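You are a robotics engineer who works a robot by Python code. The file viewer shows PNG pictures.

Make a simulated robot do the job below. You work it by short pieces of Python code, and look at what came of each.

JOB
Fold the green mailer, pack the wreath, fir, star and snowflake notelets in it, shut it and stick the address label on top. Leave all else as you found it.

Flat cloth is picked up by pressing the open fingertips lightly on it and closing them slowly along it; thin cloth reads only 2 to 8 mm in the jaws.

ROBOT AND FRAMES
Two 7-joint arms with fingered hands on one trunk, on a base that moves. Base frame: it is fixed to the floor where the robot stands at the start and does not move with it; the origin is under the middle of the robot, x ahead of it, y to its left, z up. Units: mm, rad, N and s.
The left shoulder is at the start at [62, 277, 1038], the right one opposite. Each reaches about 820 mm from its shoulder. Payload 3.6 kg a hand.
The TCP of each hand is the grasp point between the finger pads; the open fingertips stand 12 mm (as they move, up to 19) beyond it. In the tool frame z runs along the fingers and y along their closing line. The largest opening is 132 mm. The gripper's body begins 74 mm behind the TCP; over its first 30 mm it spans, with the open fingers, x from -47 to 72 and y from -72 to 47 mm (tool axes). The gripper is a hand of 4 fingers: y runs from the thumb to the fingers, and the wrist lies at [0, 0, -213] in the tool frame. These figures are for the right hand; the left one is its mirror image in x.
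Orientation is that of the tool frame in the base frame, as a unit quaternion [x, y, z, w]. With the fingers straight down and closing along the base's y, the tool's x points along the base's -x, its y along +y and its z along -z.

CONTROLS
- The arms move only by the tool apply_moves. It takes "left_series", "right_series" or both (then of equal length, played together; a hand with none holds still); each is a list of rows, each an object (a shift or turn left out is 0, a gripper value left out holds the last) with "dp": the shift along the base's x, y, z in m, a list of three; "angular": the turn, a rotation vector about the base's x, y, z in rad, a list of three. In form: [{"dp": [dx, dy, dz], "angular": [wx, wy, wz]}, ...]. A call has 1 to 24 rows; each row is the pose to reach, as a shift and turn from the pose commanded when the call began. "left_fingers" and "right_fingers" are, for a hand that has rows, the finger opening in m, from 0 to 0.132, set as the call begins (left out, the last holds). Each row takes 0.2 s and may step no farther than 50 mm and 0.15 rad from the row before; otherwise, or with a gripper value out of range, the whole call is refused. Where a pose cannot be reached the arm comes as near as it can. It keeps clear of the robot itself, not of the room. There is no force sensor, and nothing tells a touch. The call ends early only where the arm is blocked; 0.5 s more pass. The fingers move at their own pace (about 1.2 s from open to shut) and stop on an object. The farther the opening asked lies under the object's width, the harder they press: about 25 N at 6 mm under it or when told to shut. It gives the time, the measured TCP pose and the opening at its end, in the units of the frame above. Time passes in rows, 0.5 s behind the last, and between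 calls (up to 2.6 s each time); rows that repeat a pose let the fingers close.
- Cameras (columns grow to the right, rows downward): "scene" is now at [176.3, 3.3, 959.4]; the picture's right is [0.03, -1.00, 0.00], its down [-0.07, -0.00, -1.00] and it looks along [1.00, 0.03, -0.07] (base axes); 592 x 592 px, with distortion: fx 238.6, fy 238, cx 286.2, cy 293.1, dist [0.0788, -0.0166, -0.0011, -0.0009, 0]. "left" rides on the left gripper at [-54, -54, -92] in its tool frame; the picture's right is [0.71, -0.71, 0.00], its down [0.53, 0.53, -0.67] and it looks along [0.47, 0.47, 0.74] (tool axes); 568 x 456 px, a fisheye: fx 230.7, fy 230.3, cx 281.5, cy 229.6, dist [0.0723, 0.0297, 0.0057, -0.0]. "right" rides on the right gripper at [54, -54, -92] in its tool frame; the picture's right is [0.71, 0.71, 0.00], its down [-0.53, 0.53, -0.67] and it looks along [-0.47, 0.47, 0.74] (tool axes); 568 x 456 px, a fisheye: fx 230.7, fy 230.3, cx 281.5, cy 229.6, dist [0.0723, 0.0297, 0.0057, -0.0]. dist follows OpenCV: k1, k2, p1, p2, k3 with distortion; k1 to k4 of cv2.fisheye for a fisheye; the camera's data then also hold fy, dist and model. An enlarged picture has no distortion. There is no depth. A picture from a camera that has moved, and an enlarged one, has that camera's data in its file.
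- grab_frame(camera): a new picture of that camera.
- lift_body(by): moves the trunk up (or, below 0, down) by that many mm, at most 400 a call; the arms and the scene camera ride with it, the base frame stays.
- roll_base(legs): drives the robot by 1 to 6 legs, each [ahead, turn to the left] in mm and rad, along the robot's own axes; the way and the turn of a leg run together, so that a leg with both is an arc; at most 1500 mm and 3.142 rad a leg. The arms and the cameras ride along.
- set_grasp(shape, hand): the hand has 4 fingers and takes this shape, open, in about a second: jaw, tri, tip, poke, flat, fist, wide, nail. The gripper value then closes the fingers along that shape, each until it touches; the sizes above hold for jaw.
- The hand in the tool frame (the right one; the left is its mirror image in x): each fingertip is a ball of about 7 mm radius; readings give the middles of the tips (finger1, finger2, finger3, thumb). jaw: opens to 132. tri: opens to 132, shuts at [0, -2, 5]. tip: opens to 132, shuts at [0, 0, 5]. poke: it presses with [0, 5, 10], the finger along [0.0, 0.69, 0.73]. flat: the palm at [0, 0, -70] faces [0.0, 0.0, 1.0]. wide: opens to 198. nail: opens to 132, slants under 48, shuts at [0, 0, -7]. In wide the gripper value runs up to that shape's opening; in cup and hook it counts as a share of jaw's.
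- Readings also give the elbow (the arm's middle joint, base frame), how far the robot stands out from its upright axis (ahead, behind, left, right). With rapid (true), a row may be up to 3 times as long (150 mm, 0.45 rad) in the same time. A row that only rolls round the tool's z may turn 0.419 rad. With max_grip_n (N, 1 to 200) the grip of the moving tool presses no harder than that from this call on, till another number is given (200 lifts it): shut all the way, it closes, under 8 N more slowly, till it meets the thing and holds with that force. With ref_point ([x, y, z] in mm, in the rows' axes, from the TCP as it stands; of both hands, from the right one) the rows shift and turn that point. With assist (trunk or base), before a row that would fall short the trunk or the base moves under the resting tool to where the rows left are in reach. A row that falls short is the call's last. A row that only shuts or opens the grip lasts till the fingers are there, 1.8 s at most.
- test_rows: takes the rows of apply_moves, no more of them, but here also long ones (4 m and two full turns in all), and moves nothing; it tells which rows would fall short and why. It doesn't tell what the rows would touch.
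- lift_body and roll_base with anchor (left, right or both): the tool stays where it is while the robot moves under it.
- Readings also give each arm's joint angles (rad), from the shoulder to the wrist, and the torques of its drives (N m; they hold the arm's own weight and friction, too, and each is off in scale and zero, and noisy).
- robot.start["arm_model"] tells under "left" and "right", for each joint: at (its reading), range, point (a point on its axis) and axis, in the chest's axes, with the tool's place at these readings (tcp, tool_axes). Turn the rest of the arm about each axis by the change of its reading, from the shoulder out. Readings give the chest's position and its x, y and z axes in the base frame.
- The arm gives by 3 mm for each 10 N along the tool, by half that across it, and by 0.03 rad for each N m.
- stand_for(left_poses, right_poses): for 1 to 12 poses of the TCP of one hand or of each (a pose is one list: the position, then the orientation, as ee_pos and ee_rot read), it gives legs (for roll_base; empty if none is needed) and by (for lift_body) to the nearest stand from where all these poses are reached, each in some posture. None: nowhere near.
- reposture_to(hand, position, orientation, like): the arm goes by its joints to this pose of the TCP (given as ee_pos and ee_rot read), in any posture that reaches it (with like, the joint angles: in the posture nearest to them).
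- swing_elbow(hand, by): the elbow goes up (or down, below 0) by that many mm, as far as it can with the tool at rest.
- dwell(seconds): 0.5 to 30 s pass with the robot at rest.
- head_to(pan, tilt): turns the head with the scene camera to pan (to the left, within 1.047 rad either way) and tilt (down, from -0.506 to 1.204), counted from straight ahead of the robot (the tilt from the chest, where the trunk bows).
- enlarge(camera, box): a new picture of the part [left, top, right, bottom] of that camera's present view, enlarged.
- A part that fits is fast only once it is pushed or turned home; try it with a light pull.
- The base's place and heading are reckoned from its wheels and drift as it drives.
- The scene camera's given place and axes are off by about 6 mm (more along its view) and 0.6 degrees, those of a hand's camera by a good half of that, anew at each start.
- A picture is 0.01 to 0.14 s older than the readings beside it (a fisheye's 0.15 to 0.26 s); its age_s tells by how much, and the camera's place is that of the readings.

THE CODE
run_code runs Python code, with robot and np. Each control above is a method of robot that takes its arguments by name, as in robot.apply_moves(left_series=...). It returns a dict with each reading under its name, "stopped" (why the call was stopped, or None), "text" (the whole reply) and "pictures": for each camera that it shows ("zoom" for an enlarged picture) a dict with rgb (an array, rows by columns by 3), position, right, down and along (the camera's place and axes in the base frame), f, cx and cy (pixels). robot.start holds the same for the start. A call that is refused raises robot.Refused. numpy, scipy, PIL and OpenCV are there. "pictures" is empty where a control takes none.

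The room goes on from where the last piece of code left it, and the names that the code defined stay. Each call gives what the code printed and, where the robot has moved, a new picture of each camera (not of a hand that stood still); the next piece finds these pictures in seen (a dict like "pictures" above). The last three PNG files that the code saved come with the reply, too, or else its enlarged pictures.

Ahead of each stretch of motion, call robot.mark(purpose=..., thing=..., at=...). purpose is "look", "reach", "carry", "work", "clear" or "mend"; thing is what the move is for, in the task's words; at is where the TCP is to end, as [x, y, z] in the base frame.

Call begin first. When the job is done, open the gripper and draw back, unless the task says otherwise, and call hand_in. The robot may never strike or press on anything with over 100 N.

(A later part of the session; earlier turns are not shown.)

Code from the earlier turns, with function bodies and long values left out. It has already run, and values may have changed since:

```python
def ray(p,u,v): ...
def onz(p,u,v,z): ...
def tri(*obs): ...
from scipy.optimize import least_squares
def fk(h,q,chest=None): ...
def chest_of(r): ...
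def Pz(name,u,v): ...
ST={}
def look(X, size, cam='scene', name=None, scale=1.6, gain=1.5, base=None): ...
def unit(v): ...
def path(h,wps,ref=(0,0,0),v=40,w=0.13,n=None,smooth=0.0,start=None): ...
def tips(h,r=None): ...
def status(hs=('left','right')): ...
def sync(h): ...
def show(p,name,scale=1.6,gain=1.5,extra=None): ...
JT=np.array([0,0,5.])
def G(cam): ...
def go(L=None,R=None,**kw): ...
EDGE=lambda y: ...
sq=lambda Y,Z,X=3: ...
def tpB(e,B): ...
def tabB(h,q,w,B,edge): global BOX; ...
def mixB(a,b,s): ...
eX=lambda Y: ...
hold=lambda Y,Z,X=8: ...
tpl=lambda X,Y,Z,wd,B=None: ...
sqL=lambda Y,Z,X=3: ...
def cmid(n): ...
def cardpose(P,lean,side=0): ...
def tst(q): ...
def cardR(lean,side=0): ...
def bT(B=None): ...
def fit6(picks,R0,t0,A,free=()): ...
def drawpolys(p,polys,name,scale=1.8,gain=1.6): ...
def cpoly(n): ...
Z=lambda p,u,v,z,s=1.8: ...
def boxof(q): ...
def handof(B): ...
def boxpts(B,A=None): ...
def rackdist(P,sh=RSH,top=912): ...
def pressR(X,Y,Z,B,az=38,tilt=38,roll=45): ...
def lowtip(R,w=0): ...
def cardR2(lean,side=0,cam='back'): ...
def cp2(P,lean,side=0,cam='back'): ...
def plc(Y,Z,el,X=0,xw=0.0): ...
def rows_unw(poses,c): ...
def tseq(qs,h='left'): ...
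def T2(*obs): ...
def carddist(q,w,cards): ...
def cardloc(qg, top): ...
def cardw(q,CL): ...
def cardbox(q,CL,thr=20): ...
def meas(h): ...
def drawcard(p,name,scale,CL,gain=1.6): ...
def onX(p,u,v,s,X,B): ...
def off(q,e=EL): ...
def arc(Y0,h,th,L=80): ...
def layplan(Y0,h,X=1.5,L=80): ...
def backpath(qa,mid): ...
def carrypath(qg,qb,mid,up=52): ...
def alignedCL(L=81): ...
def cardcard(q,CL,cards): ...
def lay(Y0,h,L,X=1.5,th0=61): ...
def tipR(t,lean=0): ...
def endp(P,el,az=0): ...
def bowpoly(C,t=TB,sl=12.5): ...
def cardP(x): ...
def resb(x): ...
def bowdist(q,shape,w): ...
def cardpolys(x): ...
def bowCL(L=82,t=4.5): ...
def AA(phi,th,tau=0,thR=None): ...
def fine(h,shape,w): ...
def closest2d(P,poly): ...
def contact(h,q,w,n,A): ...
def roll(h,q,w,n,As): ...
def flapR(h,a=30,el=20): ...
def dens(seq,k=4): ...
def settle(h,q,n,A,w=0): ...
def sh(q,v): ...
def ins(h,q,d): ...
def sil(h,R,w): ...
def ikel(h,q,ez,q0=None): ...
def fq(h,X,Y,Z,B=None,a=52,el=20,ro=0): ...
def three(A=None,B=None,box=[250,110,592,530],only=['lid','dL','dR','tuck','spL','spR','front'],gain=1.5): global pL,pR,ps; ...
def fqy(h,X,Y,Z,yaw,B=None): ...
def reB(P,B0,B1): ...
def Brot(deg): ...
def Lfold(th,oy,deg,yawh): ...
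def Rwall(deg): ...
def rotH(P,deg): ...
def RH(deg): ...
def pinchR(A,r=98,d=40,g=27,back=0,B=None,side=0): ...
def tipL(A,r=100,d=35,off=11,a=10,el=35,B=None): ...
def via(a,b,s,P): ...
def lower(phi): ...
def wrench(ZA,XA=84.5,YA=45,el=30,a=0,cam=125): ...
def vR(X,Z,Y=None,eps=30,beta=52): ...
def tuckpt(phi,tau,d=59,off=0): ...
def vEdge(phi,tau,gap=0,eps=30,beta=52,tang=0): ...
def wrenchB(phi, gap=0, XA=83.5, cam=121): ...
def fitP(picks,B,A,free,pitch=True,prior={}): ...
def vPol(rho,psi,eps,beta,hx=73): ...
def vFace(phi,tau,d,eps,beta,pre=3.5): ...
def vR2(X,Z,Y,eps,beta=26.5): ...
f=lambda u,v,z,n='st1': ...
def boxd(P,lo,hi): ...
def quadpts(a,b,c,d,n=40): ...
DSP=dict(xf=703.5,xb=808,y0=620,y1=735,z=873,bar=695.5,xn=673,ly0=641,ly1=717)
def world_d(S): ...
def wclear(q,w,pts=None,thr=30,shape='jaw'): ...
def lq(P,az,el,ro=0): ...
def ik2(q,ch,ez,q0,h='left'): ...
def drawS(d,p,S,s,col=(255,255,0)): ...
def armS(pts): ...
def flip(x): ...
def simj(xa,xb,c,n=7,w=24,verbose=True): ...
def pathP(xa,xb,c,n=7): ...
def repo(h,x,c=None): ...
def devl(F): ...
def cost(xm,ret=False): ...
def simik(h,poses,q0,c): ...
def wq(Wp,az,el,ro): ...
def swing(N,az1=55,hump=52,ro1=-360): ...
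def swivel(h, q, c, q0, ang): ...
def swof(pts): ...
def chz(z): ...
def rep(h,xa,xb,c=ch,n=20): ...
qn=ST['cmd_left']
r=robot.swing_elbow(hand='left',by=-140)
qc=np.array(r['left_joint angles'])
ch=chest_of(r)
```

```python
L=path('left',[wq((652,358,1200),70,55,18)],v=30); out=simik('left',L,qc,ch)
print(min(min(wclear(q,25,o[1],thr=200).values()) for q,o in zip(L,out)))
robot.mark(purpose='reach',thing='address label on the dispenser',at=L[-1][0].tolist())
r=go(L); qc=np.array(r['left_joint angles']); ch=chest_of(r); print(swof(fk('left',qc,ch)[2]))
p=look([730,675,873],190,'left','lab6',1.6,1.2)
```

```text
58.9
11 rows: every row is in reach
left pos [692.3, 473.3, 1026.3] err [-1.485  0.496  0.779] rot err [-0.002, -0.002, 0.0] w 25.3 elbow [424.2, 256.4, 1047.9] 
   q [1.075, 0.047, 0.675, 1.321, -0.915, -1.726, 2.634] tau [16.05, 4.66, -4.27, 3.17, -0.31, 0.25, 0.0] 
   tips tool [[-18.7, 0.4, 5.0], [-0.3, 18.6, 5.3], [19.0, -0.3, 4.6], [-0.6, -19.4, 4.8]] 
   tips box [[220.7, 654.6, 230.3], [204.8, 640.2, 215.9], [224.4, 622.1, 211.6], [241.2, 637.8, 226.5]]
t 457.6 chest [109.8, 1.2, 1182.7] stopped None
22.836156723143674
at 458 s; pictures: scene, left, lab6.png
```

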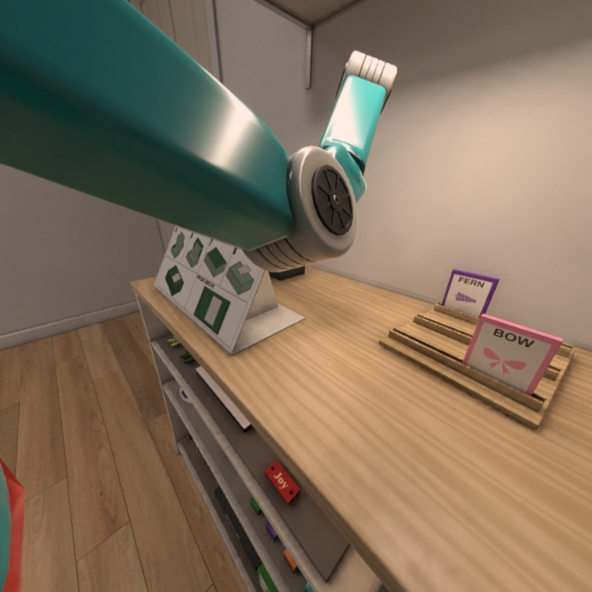

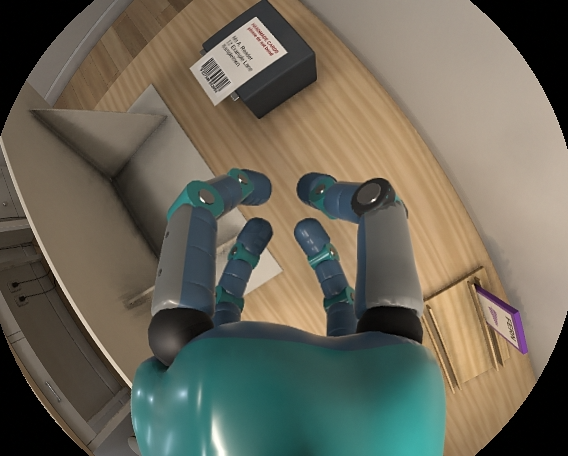

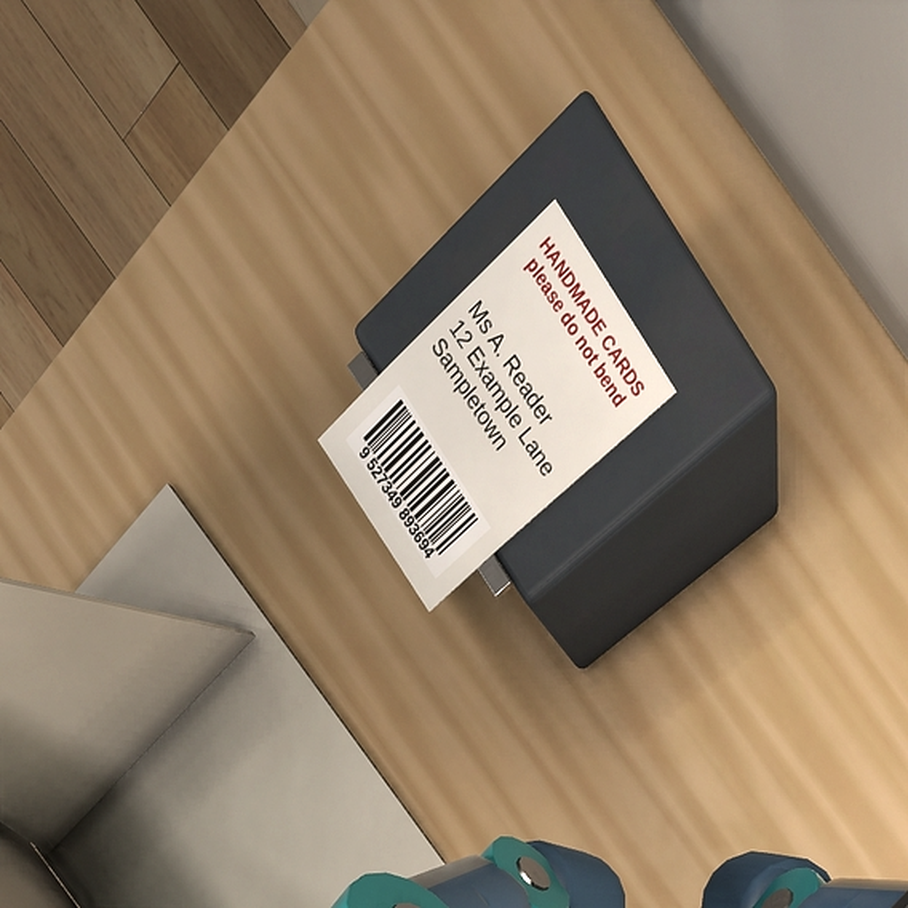

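```python
for nm,(u,v) in dict(backR_bot=(779,513),frontR_bot=(583,669),plateL=(169,485),gus2=(254,632)).items(): print(nm,onz(*Pz('lab6',u,v),800 if 'bot' in nm else 803).round(1))
# heights from vertical edges
def vert(nm,b,t):
    Bp=onz(*Pz(nm,*b),800); o,d=ray(*Pz(nm,*t)); s=least_squares(lambda x:np.r_[Bp[:2],x[0]]-(o+d*x[1]),[870,300]); return Bp.round(1),s.x[0].round(1),np.linalg.norm(s.fun).round(1)
print(vert('lab6',(779,513),(776,388)),vert('lab6',(583,669),(521,598)),vert('lab5',(833,176),(655,128)))
pts={'farR':[('lab6',678,391),('lab5',545,220)],'blkBR':[('lab6',776,388),('lab5',655,128)],'botBR':[('lab6',779,513),('lab5',833,176)],'botFR':[('lab6',583,669),('lab5',716,555)],
'farR2':[('lab6',678,391),('lab4',356,430)],'nearR':[('lab6',429,611),('lab4',737,652)],'nearL':[('lab6',317,440),('lab4',689,768)],'farL':[('lab6',555,200),('lab4',333,579)],'nearR3':[('lab6',429,611),('lab3',562,799)]}
for k,v in pts.items(): print(k,tri(*[Pz(*x) for x in v]))
for z in (870,875,880):
    C=np.array([onz(*Pz('lab6',*uv),z) for uv in ((429,611),(678,391),(555,200),(317,440))]); print(z,C.round(1).tolist(),np.linalg.norm(C-np.roll(C,1,0),axis=1).round(1),'bar',[onz(*Pz('lab6',*uv),z).round(1).tolist() for uv in ((495,596),(510,584),(349,366))],'blkF',onz(*Pz('lab6',521,598),z).round(1),onz(*Pz('lab6',355,333),z).round(1))
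```

```text
backR_bot [811.8 622.1 800. ]
frontR_bot [704.8 624.8 800. ]
plateL [586.9 825.6 803. ]
gus2 [580.3 743.5 803. ]
(array([811.8, 622.1, 800. ]), np.float64(873.8), np.float64(0.5)) (array([704.8, 624.8, 800. ]), np.float64(877.0), np.float64(1.9)) (array([813.4, 622.2, 800. ]), np.float64(871.9), np.float64(0.5))
farR (array([787.417, 647.851, 867.47 ]), [0.0, 0.0])
blkBR (array([814.867, 627.886, 863.821]), [0.1, 0.1])
botBR (array([813.638, 624.954, 794.528]), [0.5, 0.5])
botFR (array([704.69 , 628.021, 793.078]), [0.1, 0.1])
farR2 (array([785.432, 643.041, 875.016]), [0.0, 0.0])
nearR (array([671.835, 645.252, 874.017]), [0.6, 0.6])
nearL (array([672.947, 720.266, 874.875]), [0.5, 0.5])
farL (array([785.992, 716.737, 876.814]), [0.4, 0.4])
nearR3 (array([671.85 , 644.445, 875.273]), [0.5, 0.5])
870 [[670.9, 648.4, 870.0], [786.8, 646.2, 870.0], [787.6, 723.5, 870.0], [671.9, 725.4, 870.0]] [ 77.  115.9  77.2 115.7] bar [[694.9, 635.8, 870.0], [702.1, 635.4, 870.0], [697.6, 736.0, 870.0]] blkF [702.5 628.7 870. ] [706.2 742.8 870. ]
875 [[671.7, 645.2, 875.0], [785.5, 643.0, 875.0], [786.3, 718.8, 875.0], [672.7, 720.8, 875.0]] [ 75.6 113.8  75.8 113.6] bar [[695.3, 632.8, 875.0], [702.3, 632.4, 875.0], [697.9, 731.1, 875.0]] blkF [702.8 625.8 875. ] [706.3 737.8 875. ]
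880 [[672.5, 642.0, 880.0], [784.1, 639.8, 880.0], [785.0, 714.2, 880.0], [673.5, 716.1, 880.0]] [ 74.2 111.7  74.4 111.5] bar [[695.7, 629.8, 880.0], [702.5, 629.4, 880.0], [698.2, 726.3, 880.0]] blkF [703.  622.9 880. ] [706.5 732.9 880. ]
at 458 s; pictures: none, as the robot has not moved
```

```python
DSP.update(xf=704,xb=812,y0=624,y1=738,z=874,bar=695.3)
GP=np.array([681.0,655.5,874.5]); AZ,EL=70,15
for az,el in ((68,15),(70,15),(70,10),(68,20),(72,15)):
    g=lq(GP,az,el,90); print(az,el,wclear(g,0,thr=25),wclear(g,16,thr=10))
qn=ST['cmd_left']; ZC=1050; DZ=ch[0][2]-ZC
pre=lq((690,590,890),AZ,EL,90)
for S in (55,70,80):
    xs,pts=swivel('left',qn,ch,qc,S); print('S',S,xs.round(2),pts[3].round(),wclear(qn,25,pts,thr=90))
    hi=lq((705,585,890+DZ),AZ,EL,90); L=path('left',[hi],v=30); out=simik('left',L,xs,ch); x,p_=out[-1]; print('  hi',len(L),x.round(2),p_[3].round(),round(swof(p_)),min(min(wclear(q,25,o[1],thr=200).values()) for q,o in zip(L,out)))
    for zc in np.linspace(ch[0][2],ZC,5)[1:]:
        q=(hi[0]-[0,0,ch[0][2]-zc],hi[1]); x,p_=simik('left',[q],x,chz(zc))[-1]
    print('  low',x.round(2),p_[3].round(),round(swof(p_)),wclear(q,25,p_,thr=60))
    g=lq(GP,AZ,EL,90); L=path('left',[lq(GP-40*g[1][:,2]+[0,0,-8],AZ,EL,90),g],v=10,start=q); x,p_=simik('left',L,x,chz(ZC))[-1]; print('  grasp',x.round(2),p_[3].round(),round(swof(p_)),wclear(g,0,p_,thr=60))
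```

```text
68 15 {'gus:body': 7.4, 'blk:th': 8.7, 'bar:th': 1.2} {'gus:body': 7.4, 'blk:th': 4.6, 'bar:th': -0.6}
70 15 {'gus:body': 14.5, 'blk:th': 7.6, 'bar:th': 0.5} {'blk:th': 3.5, 'bar:th': -0.7}
70 10 {'gus:body': 10.8, 'blk:th': 7.2, 'bar:th': 0.9} {'blk:th': 2.9, 'bar:th': -0.9}
68 20 {'gus:body': 11.8, 'blk:th': 9.2, 'bar:th': 1.1} {'blk:th': 5.1, 'bar:th': -0.4}
72 15 {'gus:body': 21.6, 'blk:th': 6.5, 'bar:th': -0.2} {'blk:th': 2.5, 'bar:th': -0.9}
S 55 [ 1.35 -0.15  1.23  1.32 -1.35 -1.4   2.49] [ 435.  191. 1107.] {'card:body': 73.0}
  hi 11 [ 0.96 -0.08  0.94  1.31 -1.49 -0.83  1.59] [ 395.  238. 1008.] 37 11.1
  low [ 0.99 -0.09  0.95  1.4  -1.44 -0.83  1.52] [404. 230. 866.] 37 {'card:arm': 58.0, 'table:arm': 13.7, 'blk:f3': 32.8, 'bar:f3': 38.7}
  grasp [ 0.94  0.02  1.03  1.38 -1.27 -0.73  1.4 ] [401. 270. 857.] 35 {'card:arm': 17.1, 'gus:arm': 14.1, 'plate:arm': 42.7, 'table:arm': 5.0, 'blk:th': 7.6, 'bar:th': 0.5}
S 70 [ 1.51 -0.18  1.52  1.32 -1.54 -1.23  2.46] [ 438.  171. 1146.] {'card:body': 73.0}
  hi 11 [ 1.14 -0.17  1.3   1.31 -1.77 -0.61  1.61] [ 412.  203. 1047.] 56 18.0
  low [ 1.2  -0.19  1.32  1.4  -1.69 -0.59  1.51] [423. 191. 910.] 57 {'table:arm': 57.5, 'blk:f3': 32.8, 'bar:f3': 38.7}
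  grasp [ 1.18 -0.06  1.42  1.39 -1.49 -0.47  1.31] [431. 231. 905.] 58 {'card:arm': 26.8, 'gus:body': 14.5, 'table:f3': 51.0, 'blk:th': 7.6, 'bar:th': 0.5}
S 80 [ 1.62 -0.17  1.72  1.32 -1.67 -1.11  2.47] [ 439.  164. 1174.] {'card:body': 73.0}
  hi 11 [ 1.27 -0.19  1.52  1.31 -1.98 -0.49  1.68] [ 422.  189. 1076.] 68 21.6
  low [ 1.35 -0.2   1.57  1.4  -1.91 -0.44  1.58] [435. 176. 943.] 69 {'table:f3': 59.6, 'blk:f3': 32.8, 'bar:f3': 38.7}
  grasp [ 1.37 -0.06  1.73  1.39 -1.74 -0.26  1.34] [451. 216. 952.] 75 {'card:arm': 27.9, 'gus:body': 14.5, 'table:f3': 51.0, 'blk:th': 7.6, 'bar:th': 0.5}
at 458 s; pictures: none, as the robot has not moved
```

```python
robot.mark(purpose='reach',thing='address label: bring the elbow in so the forearm clears the card',at=qn[0].tolist())
r=robot.swing_elbow(hand='left',by=100); ST['r']=r; print(r['stopped'],r['text'].split('\n')[0]); status(['left'])
qc=np.array(r['left_joint angles']); ch=chest_of(r); print(swof(fk('left',qc,ch)[2]))
```

```text
None time: 458.9
left pos [692.5, 473.4, 1026.6] err [-1.285  0.596  1.079] rot err [-0.0, -0.001, 0.001] w 25.3 elbow [433.4, 198.9, 1095.2] 
   q [1.297, -0.127, 1.136, 1.33, -1.279, -1.456, 2.492] tau [16.37, 3.8, -6.35, 2.27, -0.22, 0.21, 0.01] 
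   tips tool [[-18.7, 0.4, 5.0], [-0.3, 18.6, 5.3], [19.0, -0.3, 4.6], [-0.6, -19.4, 4.8]] 
   tips box [[220.9, 654.7, 230.6], [205.0, 640.3, 216.3], [224.6, 622.2, 211.9], [241.4, 637.8, 226.7]]
t 458.9 chest [110.0, 0.9, 1182.2] stopped None
49.832720550115
at 459 s; pictures: scene
```

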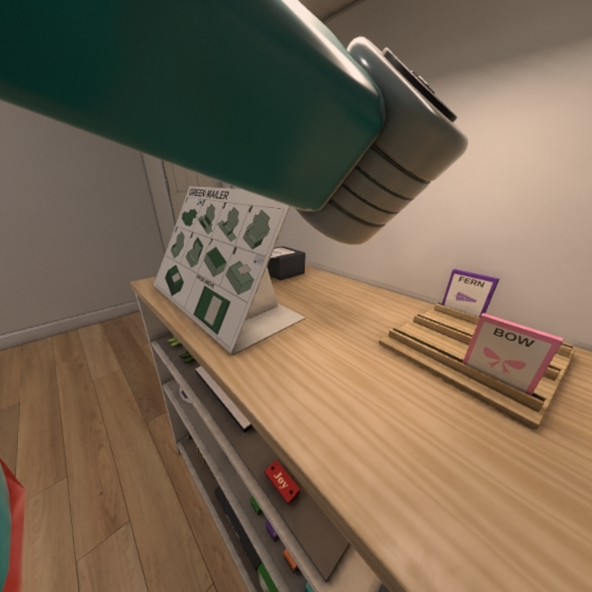

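```python
ZC=1050; DZ=ch[0][2]-ZC
def mincl(L,out,w=25):
    b=(1e9,'')
    for q,o in zip(L,out):
        for k,v in wclear(q,w,o[1],thr=200).items(): b=min(b,(v,k))
    return b
for T in ((740,580),(750,585),(730,575)):
    hi=lq((T[0],T[1],900+DZ),AZ,EL,90); L=path('left',[hi],v=30); out=simik('left',L,qc,ch); x,p_=out[-1]; print(T,'hi',len(L),x.round(2),p_[3].round(),round(swof(p_)),mincl(L,out))
    for S in (swof(p_),50,60):
        x2,p2=swivel('left',hi,ch,x,S); o2=[];L2=[]; x_=x2
        for zc in np.linspace(ch[0][2],ZC,5)[1:]:
            q=(hi[0]-[0,0,ch[0][2]-zc],hi[1]); x_,pp=simik('left',[q],x_,chz(zc))[-1]; L2.append(q); o2.append((x_,pp))
        g=lq(GP,AZ,EL,90); L3=path('left',[lq(GP-48*g[1][:,2]*[1,1,0],AZ,EL,90),g],v=10,start=q); o3=simik('left',L3,x_,chz(ZC))
        print('   S',round(S),x2.round(2),p2[3].round(),'low',x_[1].round(2),mincl(L2,o2),'grasp',o3[-1][0].round(2),round(swof(o3[-1][1])),wclear(g,0,o3[-1][1],thr=45))
```

```text
(740, 580) hi 11 [ 0.99  0.04  0.81  1.1  -1.48 -0.94  1.72] [ 410.  268. 1024.] 29 (22.4, 'card:arm')
   S 29 [ 0.99  0.04  0.81  1.1  -1.48 -0.94  1.72] [ 410.  268. 1024.] low 0.02 (27.0, 'table:arm') grasp [ 0.88  0.07  0.92  1.38 -1.21 -0.81  1.44] 28 {'card:arm': 11.1, 'gus:arm': 12.5, 'plate:arm': 32.6, 'table:arm': -5.7, 'blk:th': 7.6, 'bar:th': 0.5}
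   S 50 [ 1.15 -0.07  1.18  1.11 -1.8  -0.73  1.74] [ 423.  231. 1055.] low -0.09 (37.3, 'blk:f3') grasp [ 1.13 -0.05  1.35  1.39 -1.45 -0.51  1.32] 54 {'card:arm': 26.0, 'gus:body': 14.5, 'table:arm': 43.6, 'blk:th': 7.6, 'bar:th': 0.5}
   S 60 [ 1.24 -0.09  1.37  1.11 -1.98 -0.64  1.79] [ 430.  218. 1075.] low -0.12 (37.3, 'blk:f3') grasp [ 1.3  -0.07  1.62  1.39 -1.63 -0.33  1.31] 69 {'card:arm': 28.1, 'gus:body': 14.5, 'blk:th': 7.6, 'bar:th': 0.5}
(750, 585) hi 11 [ 1.02  0.07  0.81  1.02 -1.49 -0.94  1.77] [ 416.  278. 1033.] 28 (20.6, 'card:arm')
   S 28 [ 1.02  0.07  0.81  1.02 -1.49 -0.94  1.77] [ 416.  278. 1033.] low 0.06 (28.8, 'card:arm') grasp [ 0.88  0.07  0.92  1.38 -1.21 -0.81  1.44] 29 {'card:arm': 11.3, 'gus:arm': 12.5, 'plate:arm': 32.8, 'table:arm': -5.5, 'blk:th': 7.6, 'bar:th': 0.5}
   S 50 [ 1.17 -0.03  1.19  1.02 -1.84 -0.74  1.8 ] [ 429.  242. 1063.] low -0.05 (32.5, 'blk:f3') grasp [ 1.15 -0.06  1.38  1.39 -1.47 -0.49  1.32] 56 {'card:arm': 26.4, 'gus:body': 14.5, 'blk:th': 7.6, 'bar:th': 0.5}
   S 60 [ 1.25 -0.05  1.37  1.02 -2.03 -0.66  1.85] [ 435.  231. 1080.] low -0.08 (32.5, 'blk:f3') grasp [ 1.33 -0.07  1.67  1.39 -1.67 -0.3   1.32] 72 {'card:arm': 28.1, 'gus:body': 14.5, 'blk:th': 7.6, 'bar:th': 0.5}
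(730, 575) hi 11 [ 0.97  0.    0.81  1.18 -1.46 -0.94  1.68] [ 404.  259. 1016.] 29 (24.6, 'card:arm')
   S 29 [ 0.97  0.    0.81  1.18 -1.46 -0.94  1.68] [ 404.  259. 1016.] low -0.01 (19.7, 'table:arm') grasp [ 0.88  0.07  0.91  1.38 -1.21 -0.81  1.44] 28 {'card:arm': 11.0, 'gus:arm': 12.5, 'plate:arm': 32.4, 'table:arm': -5.8, 'blk:th': 7.6, 'bar:th': 0.5}
   S 50 [ 1.13 -0.11  1.18  1.18 -1.76 -0.73  1.69] [ 418.  220. 1049.] low -0.13 (39.3, 'card:arm') grasp [ 1.11 -0.05  1.32  1.39 -1.43 -0.53  1.33] 53 {'card:arm': 25.6, 'gus:body': 14.5, 'table:arm': 39.9, 'blk:th': 7.6, 'bar:th': 0.5}
   S 60 [ 1.23 -0.14  1.36  1.18 -1.94 -0.63  1.74] [ 425.  207. 1069.] low -0.16 (41.6, 'card:arm') grasp [ 1.28 -0.07  1.58  1.39 -1.6  -0.36  1.31] 67 {'card:arm': 28.0, 'gus:body': 14.5, 'blk:th': 7.6, 'bar:th': 0.5}
at 459 s; pictures: none, as the robot has not moved
```

```python
hi=lq((745,580,900+DZ),AZ,EL,90); L=path('left',[hi],v=30); out=simik('left',L,qc,ch); print(mincl(L,out))
robot.mark(purpose='reach',thing='address label on the dispenser',at=hi[0].tolist())
r=go(L); qc=np.array(r['left_joint angles']); ch=chest_of(r); pts=fk('left',qc,ch)[2]; print(swof(pts),wclear(meas('left'),25,pts,thr=60))
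x2,p2=swivel('left',hi,ch,qc,56); by=p2[3][2]-pts[3][2]; print(by)
if r and swof(pts)>18:
    r=robot.swing_elbow(hand='left',by=float(round(by))); ST['r']=r; status(['left']); qc=np.array(r['left_joint angles']); ch=chest_of(r); pts=fk('left',qc,ch)[2]; print(swof(pts),wclear(meas('left'),25,pts,thr=60))
p=look([730,675,873],200,'left','lab7',1.6,1.2)
```

```text
(23.7, 'card:arm')
11 rows: every row is in reach
left pos [742.8, 576.4, 1034.1] err [-0.548  0.938  0.606] rot err [0.002, 0.001, -0.0] w 25.3 elbow [410.5, 272.0, 1026.1] 
   q [0.991, 0.058, 0.78, 1.073, -1.463, -0.955, 1.74] tau [16.16, 4.71, -4.38, 4.41, -0.38, 0.38, -0.02] 
   tips tool [[-18.7, 0.4, 5.0], [-0.3, 18.6, 5.3], [19.0, -0.3, 4.6], [-0.6, -19.4, 4.8]] 
   tips box [[298.5, 734.4, 244.5], [275.5, 746.2, 244.4], [271.8, 739.5, 218.4], [296.4, 727.5, 218.7]]
t 461.5 chest [109.9, 1.0, 1182.3] stopped None
26.765710712425953 {'card:arm': 21.3}
43.444065543818624
left pos [742.3, 576.3, 1034.0] err [-1.048  0.838  0.506] rot err [0.002, 0.001, -0.0] w 25.3 elbow [428.5, 228.3, 1062.4] 
   q [1.187, -0.068, 1.251, 1.086, -1.88, -0.702, 1.773] tau [16.47, 4.65, -6.23, 2.38, -0.29, 0.19, 0.01] 
   tips tool [[-18.7, 0.4, 5.0], [-0.3, 18.6, 5.3], [19.0, -0.3, 4.6], [-0.6, -19.4, 4.8]] 
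   tips box [[298.0, 734.3, 244.4], [275.0, 746.1, 244.3], [271.3, 739.4, 218.3], [295.9, 727.5, 218.6]]
t 462.7 chest [109.8, 1.2, 1182.7] stopped None
53.59827161291333 {'card:arm': 38.9}
at 463 s; pictures: scene, left, lab7.png
```

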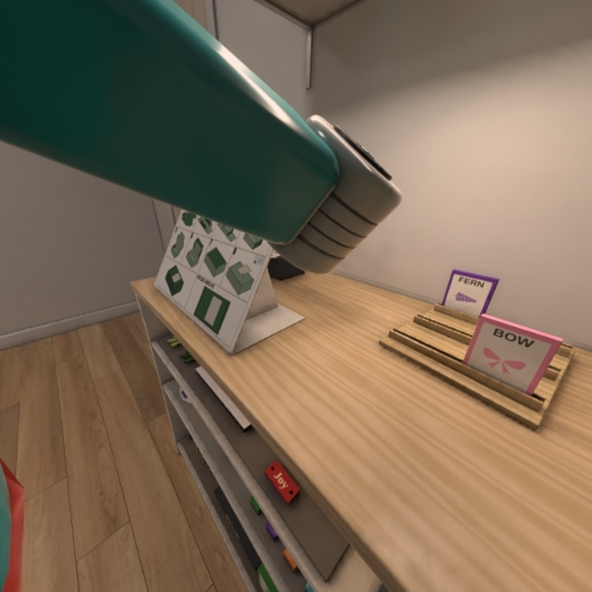

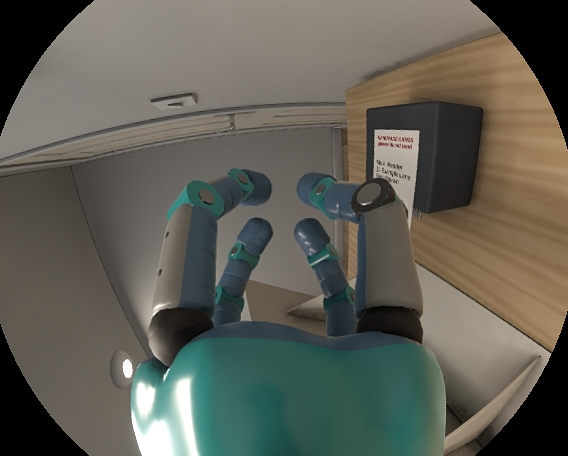

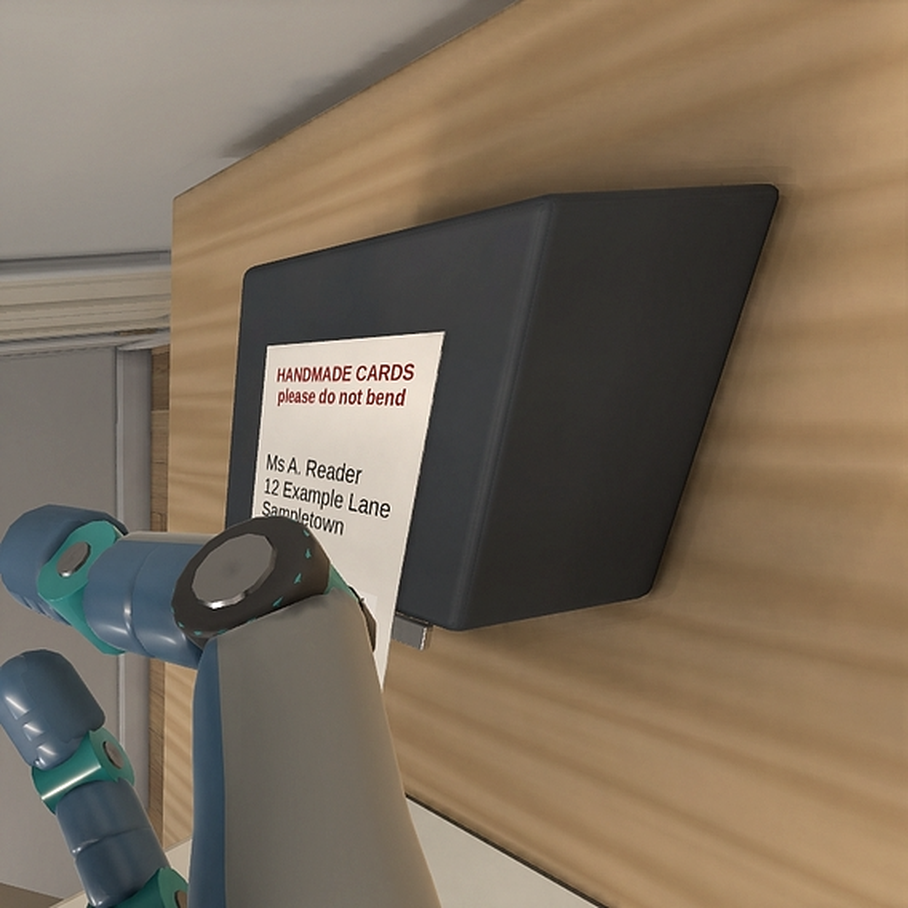

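```python
by=-(ch[0][2]-ZC)
robot.mark(purpose='reach',thing='address label on the dispenser',at=(hi[0]+[0,0,by]).tolist())
r=robot.lift_body(by=float(round(by))); ST['r']=r; print(r['stopped'],r['text'].split('\n')[0]); sync('left'); sync('right'); status()
qc=np.array(r['left_joint angles']); ch=chest_of(r); pts=fk('left',qc,ch)[2]; print(ch,swof(pts),wclear(meas('left'),25,pts,thr=60))
```

```text
None time: 464.9
left pos [741.8, 574.8, 902.5] err [0. 0. 0.] rot err [0.0, 0.0, 0.0] w 25.3 elbow [414.7, 278.3, 876.5] 
   q [0.99, 0.075, 0.71, 1.168, -1.365, -1.005, 1.686] tau [15.41, 4.07, -3.78, 3.94, -0.53, 0.44, 0.08] 
   tips tool [[-18.7, 0.4, 5.0], [-0.3, 18.6, 5.3], [19.0, -0.3, 4.6], [-0.6, -19.4, 4.8]] 
   tips box [[297.3, 732.9, 113.0], [274.3, 744.7, 112.7], [270.6, 738.0, 86.8], [295.2, 726.0, 87.1]]
right pos [529.4, -294.4, 964.1] err [0. 0. 0.] rot err [0.0, 0.0, 0.0] w 0.0 elbow [266.7, -562.9, 968.9] 
   q [0.517, 1.215, 0.063, 2.199, 1.63, -1.463, 2.981] tau [9.05, 9.93, 6.22, -1.17, -0.1, 0.55, -0.13] 
   tips tool [[4.3, 0.5, 4.7], [0.0, 4.1, 3.8], [-6.4, 0.0, 4.3], [-0.7, -5.4, 4.8]] 
   tips box [[-22.5, -109.1, 159.2], [-27.9, -109.1, 157.3], [-30.7, -102.3, 158.9], [-23.7, -102.2, 162.4]]
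t 464.9 chest [121.8, -0.6, 1048.3] stopped None
(array([ 121.8,   -0.6, 1048.3]), array([[ 0.997, -0.002,  0.078],
       [ 0.002,  1.   ,  0.   ],
       [-0.078,  0.   ,  0.997]])) 22.28007555228383 {'card:arm': 55.5, 'table:arm': 24.3, 'blk:f3': 38.3, 'bar:f3': 51.6}
at 465 s; pictures: scene, right, left
```

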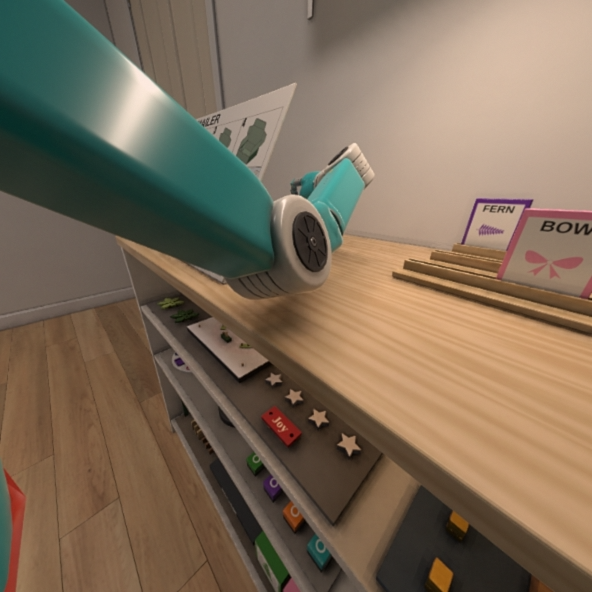

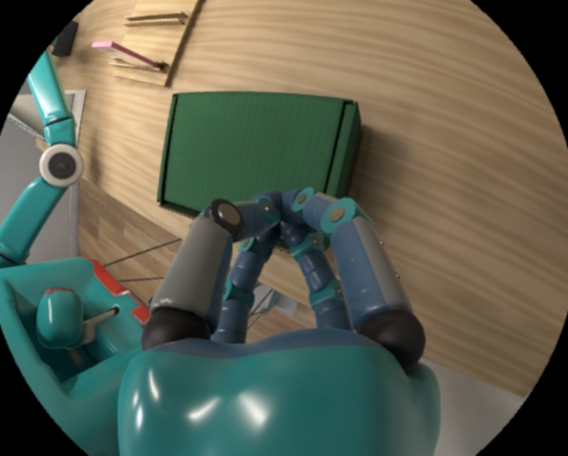

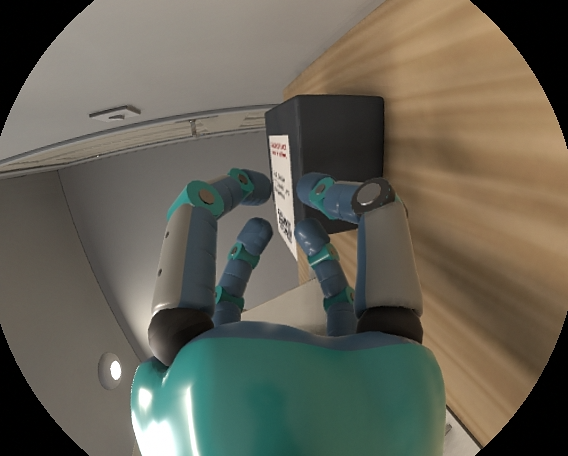

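```python
qn=ST['cmd_left']; x2,p2=swivel('left',qn,ch,qc,58); by=p2[3][2]-pts[3][2]; print(x2.round(2),by)
robot.mark(purpose='reach',thing='address label: bring the elbow in so the forearm clears the card and table',at=qn[0].tolist())
r=robot.swing_elbow(hand='left',by=float(round(by+4))); ST['r']=r; status(['left']); qc=np.array(r['left_joint angles']); ch=chest_of(r); pts=fk('left',qc,ch)[2]; print(swof(pts),wclear(meas('left'),25,pts,thr=60))
g=lq(GP,AZ,EL,90); hz=unit(g[1][:,2]*[1,1,0])
L=path('left',[lq((690,590,890),AZ,EL,90)+(25,),lq(GP-36*hz,AZ,EL,90)+(14,)],ref=JT,smooth=0.5); out=simik('left',L+[g],qc,ch)
for q,(x,p_) in zip(L+[g],out): print((q[0]+q[1]@JT).round(),x.round(2),round(swof(p_)),wclear(q,25,p_,thr=35))
```

```text
[ 1.27 -0.1   1.34  1.18 -1.9  -0.64  1.72] 56.11808563083025
left pos [743.1, 575.6, 899.7] err [ 1.3  0.8 -2.8] rot err [-0.001, 0.003, -0.001] w 25.3 elbow [437.0, 212.3, 934.6] 
   q [1.279, -0.103, 1.354, 1.176, -1.915, -0.634, 1.723] tau [16.56, 4.16, -6.65, 2.45, -0.26, 0.22, 0.06] 
   tips tool [[-18.7, 0.4, 5.0], [-0.3, 18.6, 5.3], [19.0, -0.3, 4.6], [-0.6, -19.4, 4.8]] 
   tips box [[298.7, 733.6, 110.1], [275.7, 745.3, 110.0], [272.0, 738.6, 84.1], [296.6, 726.7, 84.3]]
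t 466.4 chest [122.3, -0.7, 1048.6] stopped None
58.94961791837365 {'blk:f3': 36.7, 'bar:f3': 50.9}
[723. 583. 897.] [ 1.28 -0.16  1.4   1.3  -1.86 -0.57  1.62] 61 {'blk:f3': 33.1}
[703. 588. 893.] [ 1.28 -0.2   1.45  1.41 -1.79 -0.51  1.53] 64 {'blk:f3': 31.4}
[688. 594. 888.] [ 1.28 -0.22  1.5   1.47 -1.73 -0.46  1.45] 65 {'blk:th': 30.9}
[681. 603. 884.] [ 1.28 -0.21  1.52  1.49 -1.69 -0.43  1.4 ] 66 {'blk:th': 23.8, 'bar:th': 29.8}
[675. 612. 879.] [ 1.28 -0.2   1.55  1.5  -1.65 -0.4   1.35] 67 {'gus:body': 28.2, 'blk:th': 19.0, 'bar:f1': 21.3}
[669. 622. 875.] [ 1.28 -0.19  1.57  1.51 -1.6  -0.37  1.3 ] 68 {'card:arm': 33.2, 'gus:body': 19.1, 'blk:f1': 18.3, 'bar:f1': 14.8}
[681. 656. 874.] [ 1.27 -0.07  1.57  1.38 -1.61 -0.37  1.33] 66 {'card:arm': 27.1, 'gus:body': 14.5, 'blk:th': 1.3, 'bar:th': 0.1}
at 466 s; pictures: scene
```

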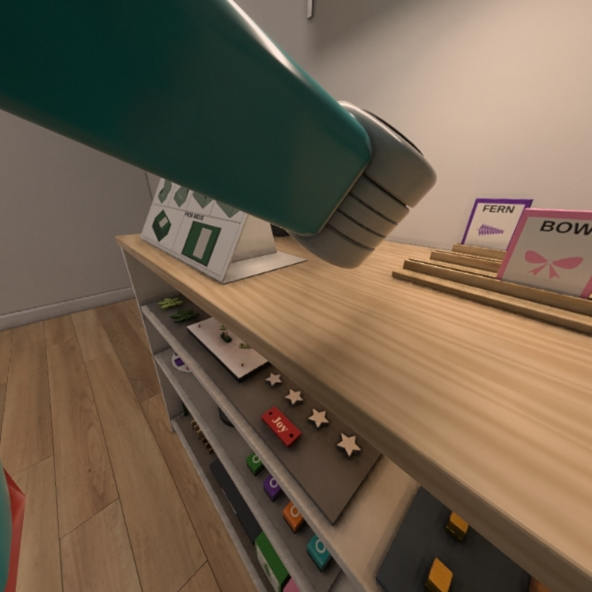

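```python
for wp in ([((712,600,888),80),((686,614,879),80),((677,630,875),75)],[((710,602,888),82),((684,616,878),82),((676,630,875),77)]):
    L=path('left',[lq(T,a,EL,90)+(14,) for T,a in wp],ref=JT,smooth=0.5); L2=path('left',[g],ref=JT,v=9,start=L[-1]); out=simik('left',L+L2,qc,ch)
    for q,(x,p_) in zip(L+L2,out): print((q[0]+q[1]@JT).round(),x.round(2),round(swof(p_)),p_[3].round(),wclear(q,22,p_,thr=30))
    print()
```

```text
[733. 586. 897.] [ 1.26 -0.09  1.34  1.16 -1.95 -0.68  1.78] 58 [439. 215. 931.] {}
[723. 593. 893.] [ 1.25 -0.08  1.32  1.14 -1.98 -0.74  1.84] 57 [439. 220. 928.] {'blk:f3': 25.1}
[713. 599. 889.] [ 1.24 -0.06  1.31  1.12 -2.01 -0.79  1.89] 56 [439. 226. 926.] {'blk:f3': 19.1, 'bar:f3': 26.7}
[702. 605. 885.] [ 1.23 -0.08  1.32  1.17 -1.99 -0.76  1.87] 56 [436. 223. 922.] {'blk:th': 17.1, 'bar:f3': 21.3}
[692. 611. 881.] [ 1.22 -0.09  1.34  1.22 -1.97 -0.73  1.83] 57 [433. 219. 917.] {'blk:th': 11.1, 'bar:th': 19.1}
[683. 619. 878.] [ 1.21 -0.11  1.38  1.29 -1.92 -0.65  1.76] 59 [431. 215. 914.] {'blk:th': 6.5, 'bar:th': 11.4}
[677. 630. 875.] [ 1.22 -0.12  1.45  1.37 -1.82 -0.53  1.61] 62 [430. 211. 915.] {'blk:th': 8.1, 'bar:th': 4.9}
[678. 638. 875.] [ 1.24 -0.11  1.49  1.37 -1.76 -0.47  1.53] 63 [433. 215. 919.] {'blk:th': 5.6, 'bar:th': 0.7}
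[680. 647. 875.] [ 1.25 -0.09  1.53  1.38 -1.7  -0.42  1.44] 65 [436. 219. 923.] {'gus:body': 23.5, 'blk:th': 3.2, 'bar:th': 0.1}
[681. 656. 874.] [ 1.27 -0.07  1.58  1.38 -1.62 -0.37  1.33] 67 [439. 223. 928.] {'card:arm': 27.2, 'gus:body': 14.5, 'blk:th': 2.0, 'bar:th': -0.4}

[733. 586. 897.] [ 1.26 -0.09  1.33  1.15 -1.96 -0.7   1.79] 58 [440. 216. 931.] {}
[723. 593. 893.] [ 1.25 -0.07  1.31  1.12 -1.99 -0.76  1.86] 56 [440. 223. 929.] {'blk:f3': 24.9}
[713. 600. 889.] [ 1.24 -0.05  1.3   1.09 -2.03 -0.82  1.92] 55 [441. 230. 928.] {'blk:f3': 18.7, 'bar:f3': 26.3}
[703. 606. 885.] [ 1.23 -0.05  1.31  1.12 -2.02 -0.82  1.92] 56 [438. 229. 924.] {'blk:th': 15.8, 'bar:f3': 20.9}
[692. 612. 881.] [ 1.21 -0.07  1.32  1.18 -2.   -0.78  1.89] 56 [435. 225. 919.] {'blk:th': 9.9, 'bar:th': 17.9}
[683. 619. 878.] [ 1.21 -0.09  1.35  1.24 -1.96 -0.72  1.83] 57 [432. 221. 914.] {'blk:th': 6.3, 'bar:th': 10.8}
[676. 630. 875.] [ 1.21 -0.11  1.42  1.34 -1.86 -0.58  1.68] 60 [430. 215. 913.] {'blk:th': 8.7, 'bar:th': 5.1}
[678. 638. 875.] [ 1.23 -0.1   1.46  1.36 -1.8  -0.51  1.59] 62 [432. 217. 917.] {'blk:th': 5.8, 'bar:th': 1.1}
[679. 647. 875.] [ 1.24 -0.09  1.52  1.37 -1.72 -0.44  1.47] 64 [436. 220. 921.] {'gus:body': 25.5, 'blk:th': 3.2, 'bar:th': 0.2}
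[681. 656. 874.] [ 1.27 -0.07  1.58  1.38 -1.62 -0.37  1.33] 67 [439. 223. 928.] {'card:arm': 27.2, 'gus:body': 14.5, 'blk:th': 2.0, 'bar:th': -0.4}
at 466 s; pictures: none, as the robot has not moved
```

```python
L=path('left',[lq(T,a,EL,90)+(14,) for T,a in [((710,599,888),80),((684,611,879),81),((674,623,875),78)]],ref=JT,smooth=0.5); out=simik('left',L,qc,ch); print(mincl(L,out),out[-1][0].round(2))
robot.mark(purpose='reach',thing='address label: its free end',at=g[0].tolist())
r=go(L); qc=np.array(r['left_joint angles']); ch=chest_of(r); pts=fk('left',qc,ch)[2]; print(swof(pts),wclear(meas('left'),25,pts,thr=60),tips('left').round(1))
LAB=np.array([(671.6,645.5,874.5),(785.6,643.3,874.5),(786.4,719.2,874.5),(672.6,721.2,874.5)])
ex=np.r_[LAB,[(695.3,633,874),(704,624,874),(812,622,874),(704,625,800),(812,622,800)],tips('left')]
p=look([682,650,874],170,'left','lab8',1.6,1.3); show(p,'v0',1.6,1.3,extra=ex); show(G('left'),'v1',2,1.3,extra=ex)
```

```text
(10.8, 'bar:f1') [ 1.21 -0.13  1.4   1.34 -1.89 -0.61  1.71]
7 rows: every row is in reach
left pos [676.5, 618.7, 874.1] err [ 3.504  0.424 -2.194] rot err [-0.0, 0.006, 0.004] w 25.3 elbow [428.5, 212.5, 910.5] 
   q [1.201, -0.12, 1.389, 1.326, -1.89, -0.628, 1.719] tau [15.18, 3.96, -6.38, 2.81, -0.38, 0.34, 0.07] 
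   tips tool [[-18.7, 0.4, 5.0], [-0.3, 18.6, 5.3], [19.0, -0.3, 4.6], [-0.6, -19.4, 4.8]] 
   tips box [[237.1, 786.1, 84.5], [212.6, 794.5, 84.4], [209.8, 787.3, 58.5], [235.9, 779.0, 58.6]]
t 468.9 chest [122.2, -0.4, 1048.3] stopped None
58.861396929868135 {'card:arm': 54.3, 'gus:body': 47.9, 'plate:f3': 51.5, 'table:th': 42.3, 'blk:th': 8.3, 'bar:f1': 7.6} [[690.9 624.2 885.8]
 [665.7 629.7 885.7]
 [663.7 622.3 859.8]
 [690.5 617.  859.9]]
at 469 s; pictures: scene, left, lab8.png, v0.png, v1.png
```

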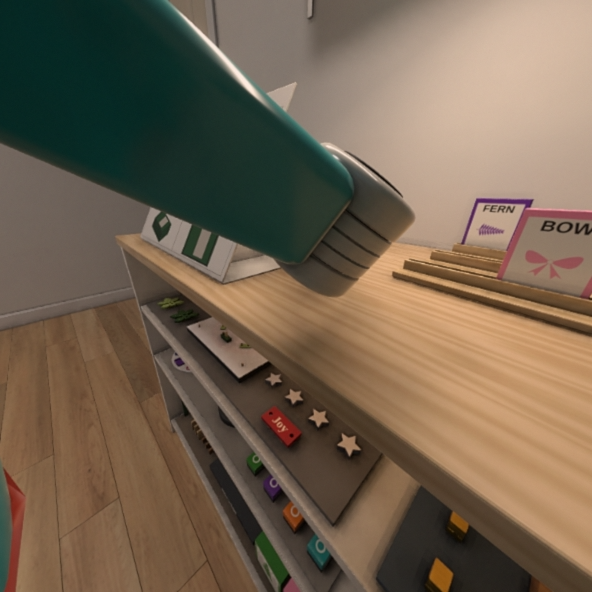

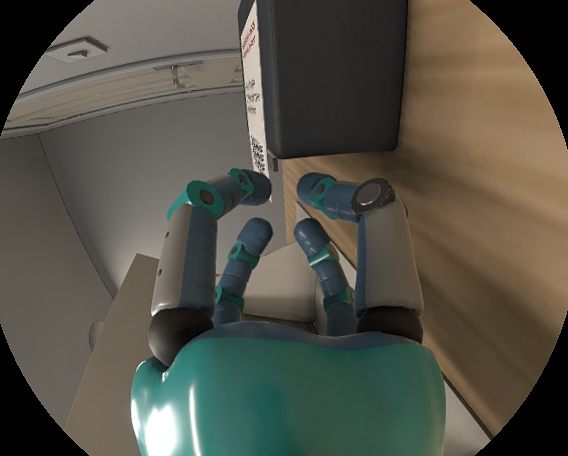

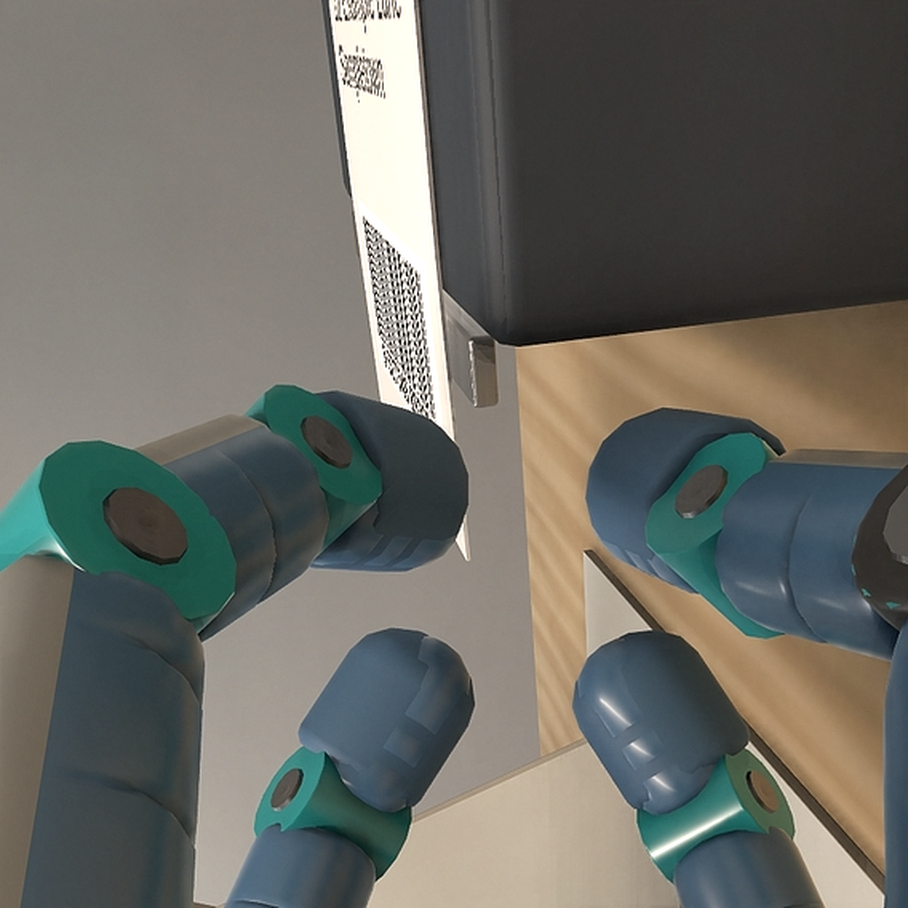

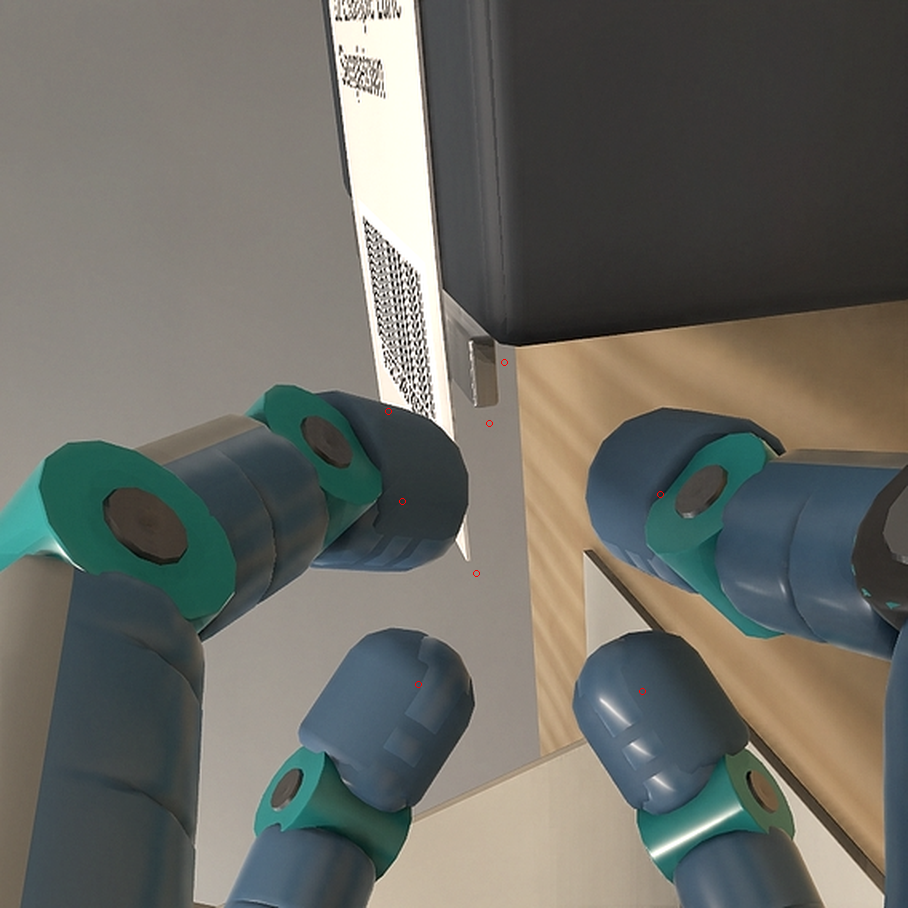

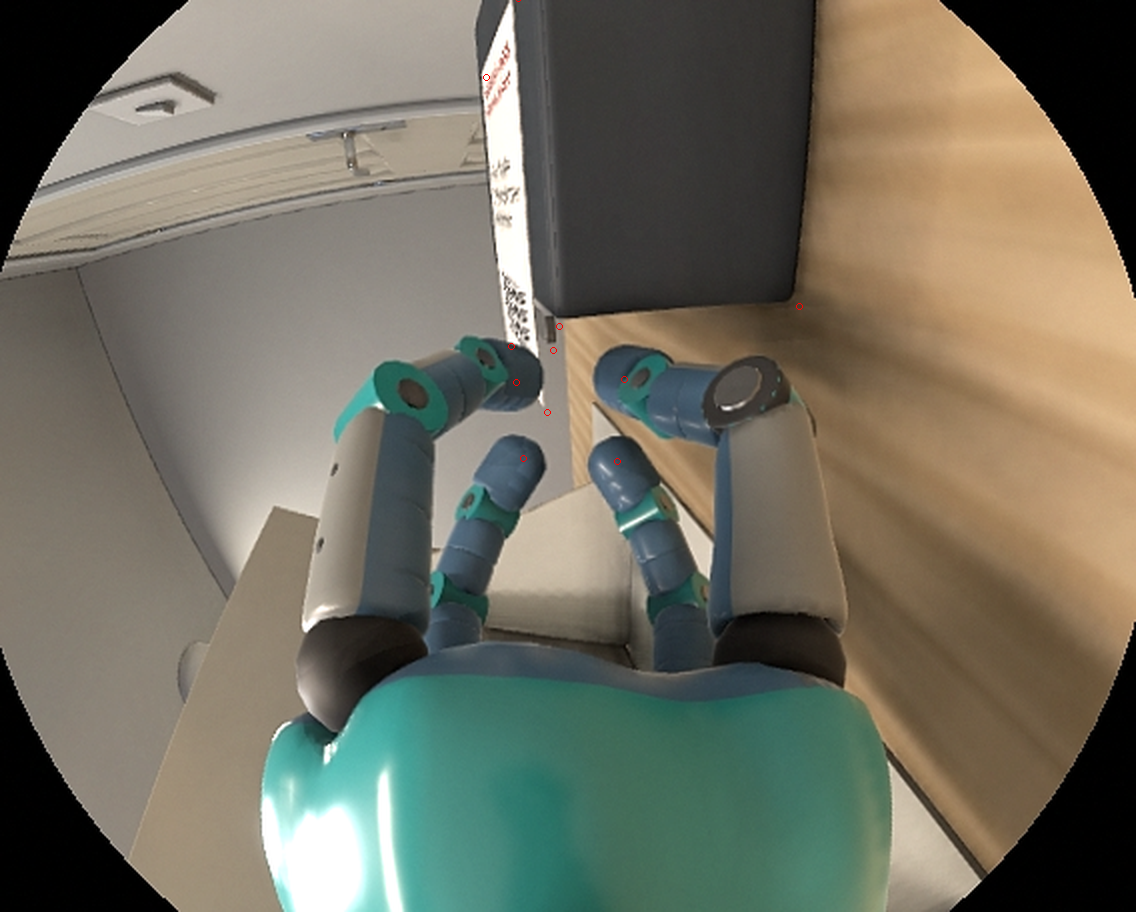

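```python
for k,v in {'nearR':[('lab6',429,611),('lab8',468,561)],'nearR4':[('lab4',737,652),('lab8',468,561)],'bar':[('lab6',495,596),('lab8',474,406)],'bar7':[('lab7',421,648),('lab8',474,406)],'farR':[('lab6',678,391),('lab7',446,331)]}.items(): print(k,tri(*[Pz(*x) for x in v]))
o,d=ray(*Pz('lab8',468,561)); print(o,[(o+d*(y-o[1])/d[1]).round(1) for y in (643,645.5,648)])
o,d=ray(*Pz('lab8',474,406)); print([(o+d*(y-o[1])/d[1]).round(1) for y in (631,633,635)])
o,d=ray(*Pz('lab8',516,346)); print([(o+d*(y-o[1])/d[1]).round(1) for y in (622,624,626)])
print(meas('left')[0]-ST['cmd_left'][0])
```

```text
nearR (array([672.547, 645.524, 875.252]), [1.0, 1.0])
nearR4 (array([672.795, 645.184, 874.647]), [1.2, 1.2])
bar (array([696.35 , 632.893, 875.447]), [1.1, 1.1])
bar7 (array([697.52 , 632.236, 875.787]), [0.1, 0.1])
farR (array([785.526, 643.378, 874.258]), [0.1, 0.1])
[731.82  515.65  899.219] [array([674.7, 643. , 875.9]), array([673.6, 645.5, 875.5]), array([672.5, 648. , 875. ])]
[array([698., 631., 876.]), array([697.4, 633. , 875.6]), array([696.8, 635. , 875.2])]
[array([706. , 622. , 873.2]), array([705.5, 624. , 872.7]), array([705. , 626. , 872.2])]
[ 3.504  0.424 -2.194]
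at 469 s; pictures: none, as the robot has not moved
```

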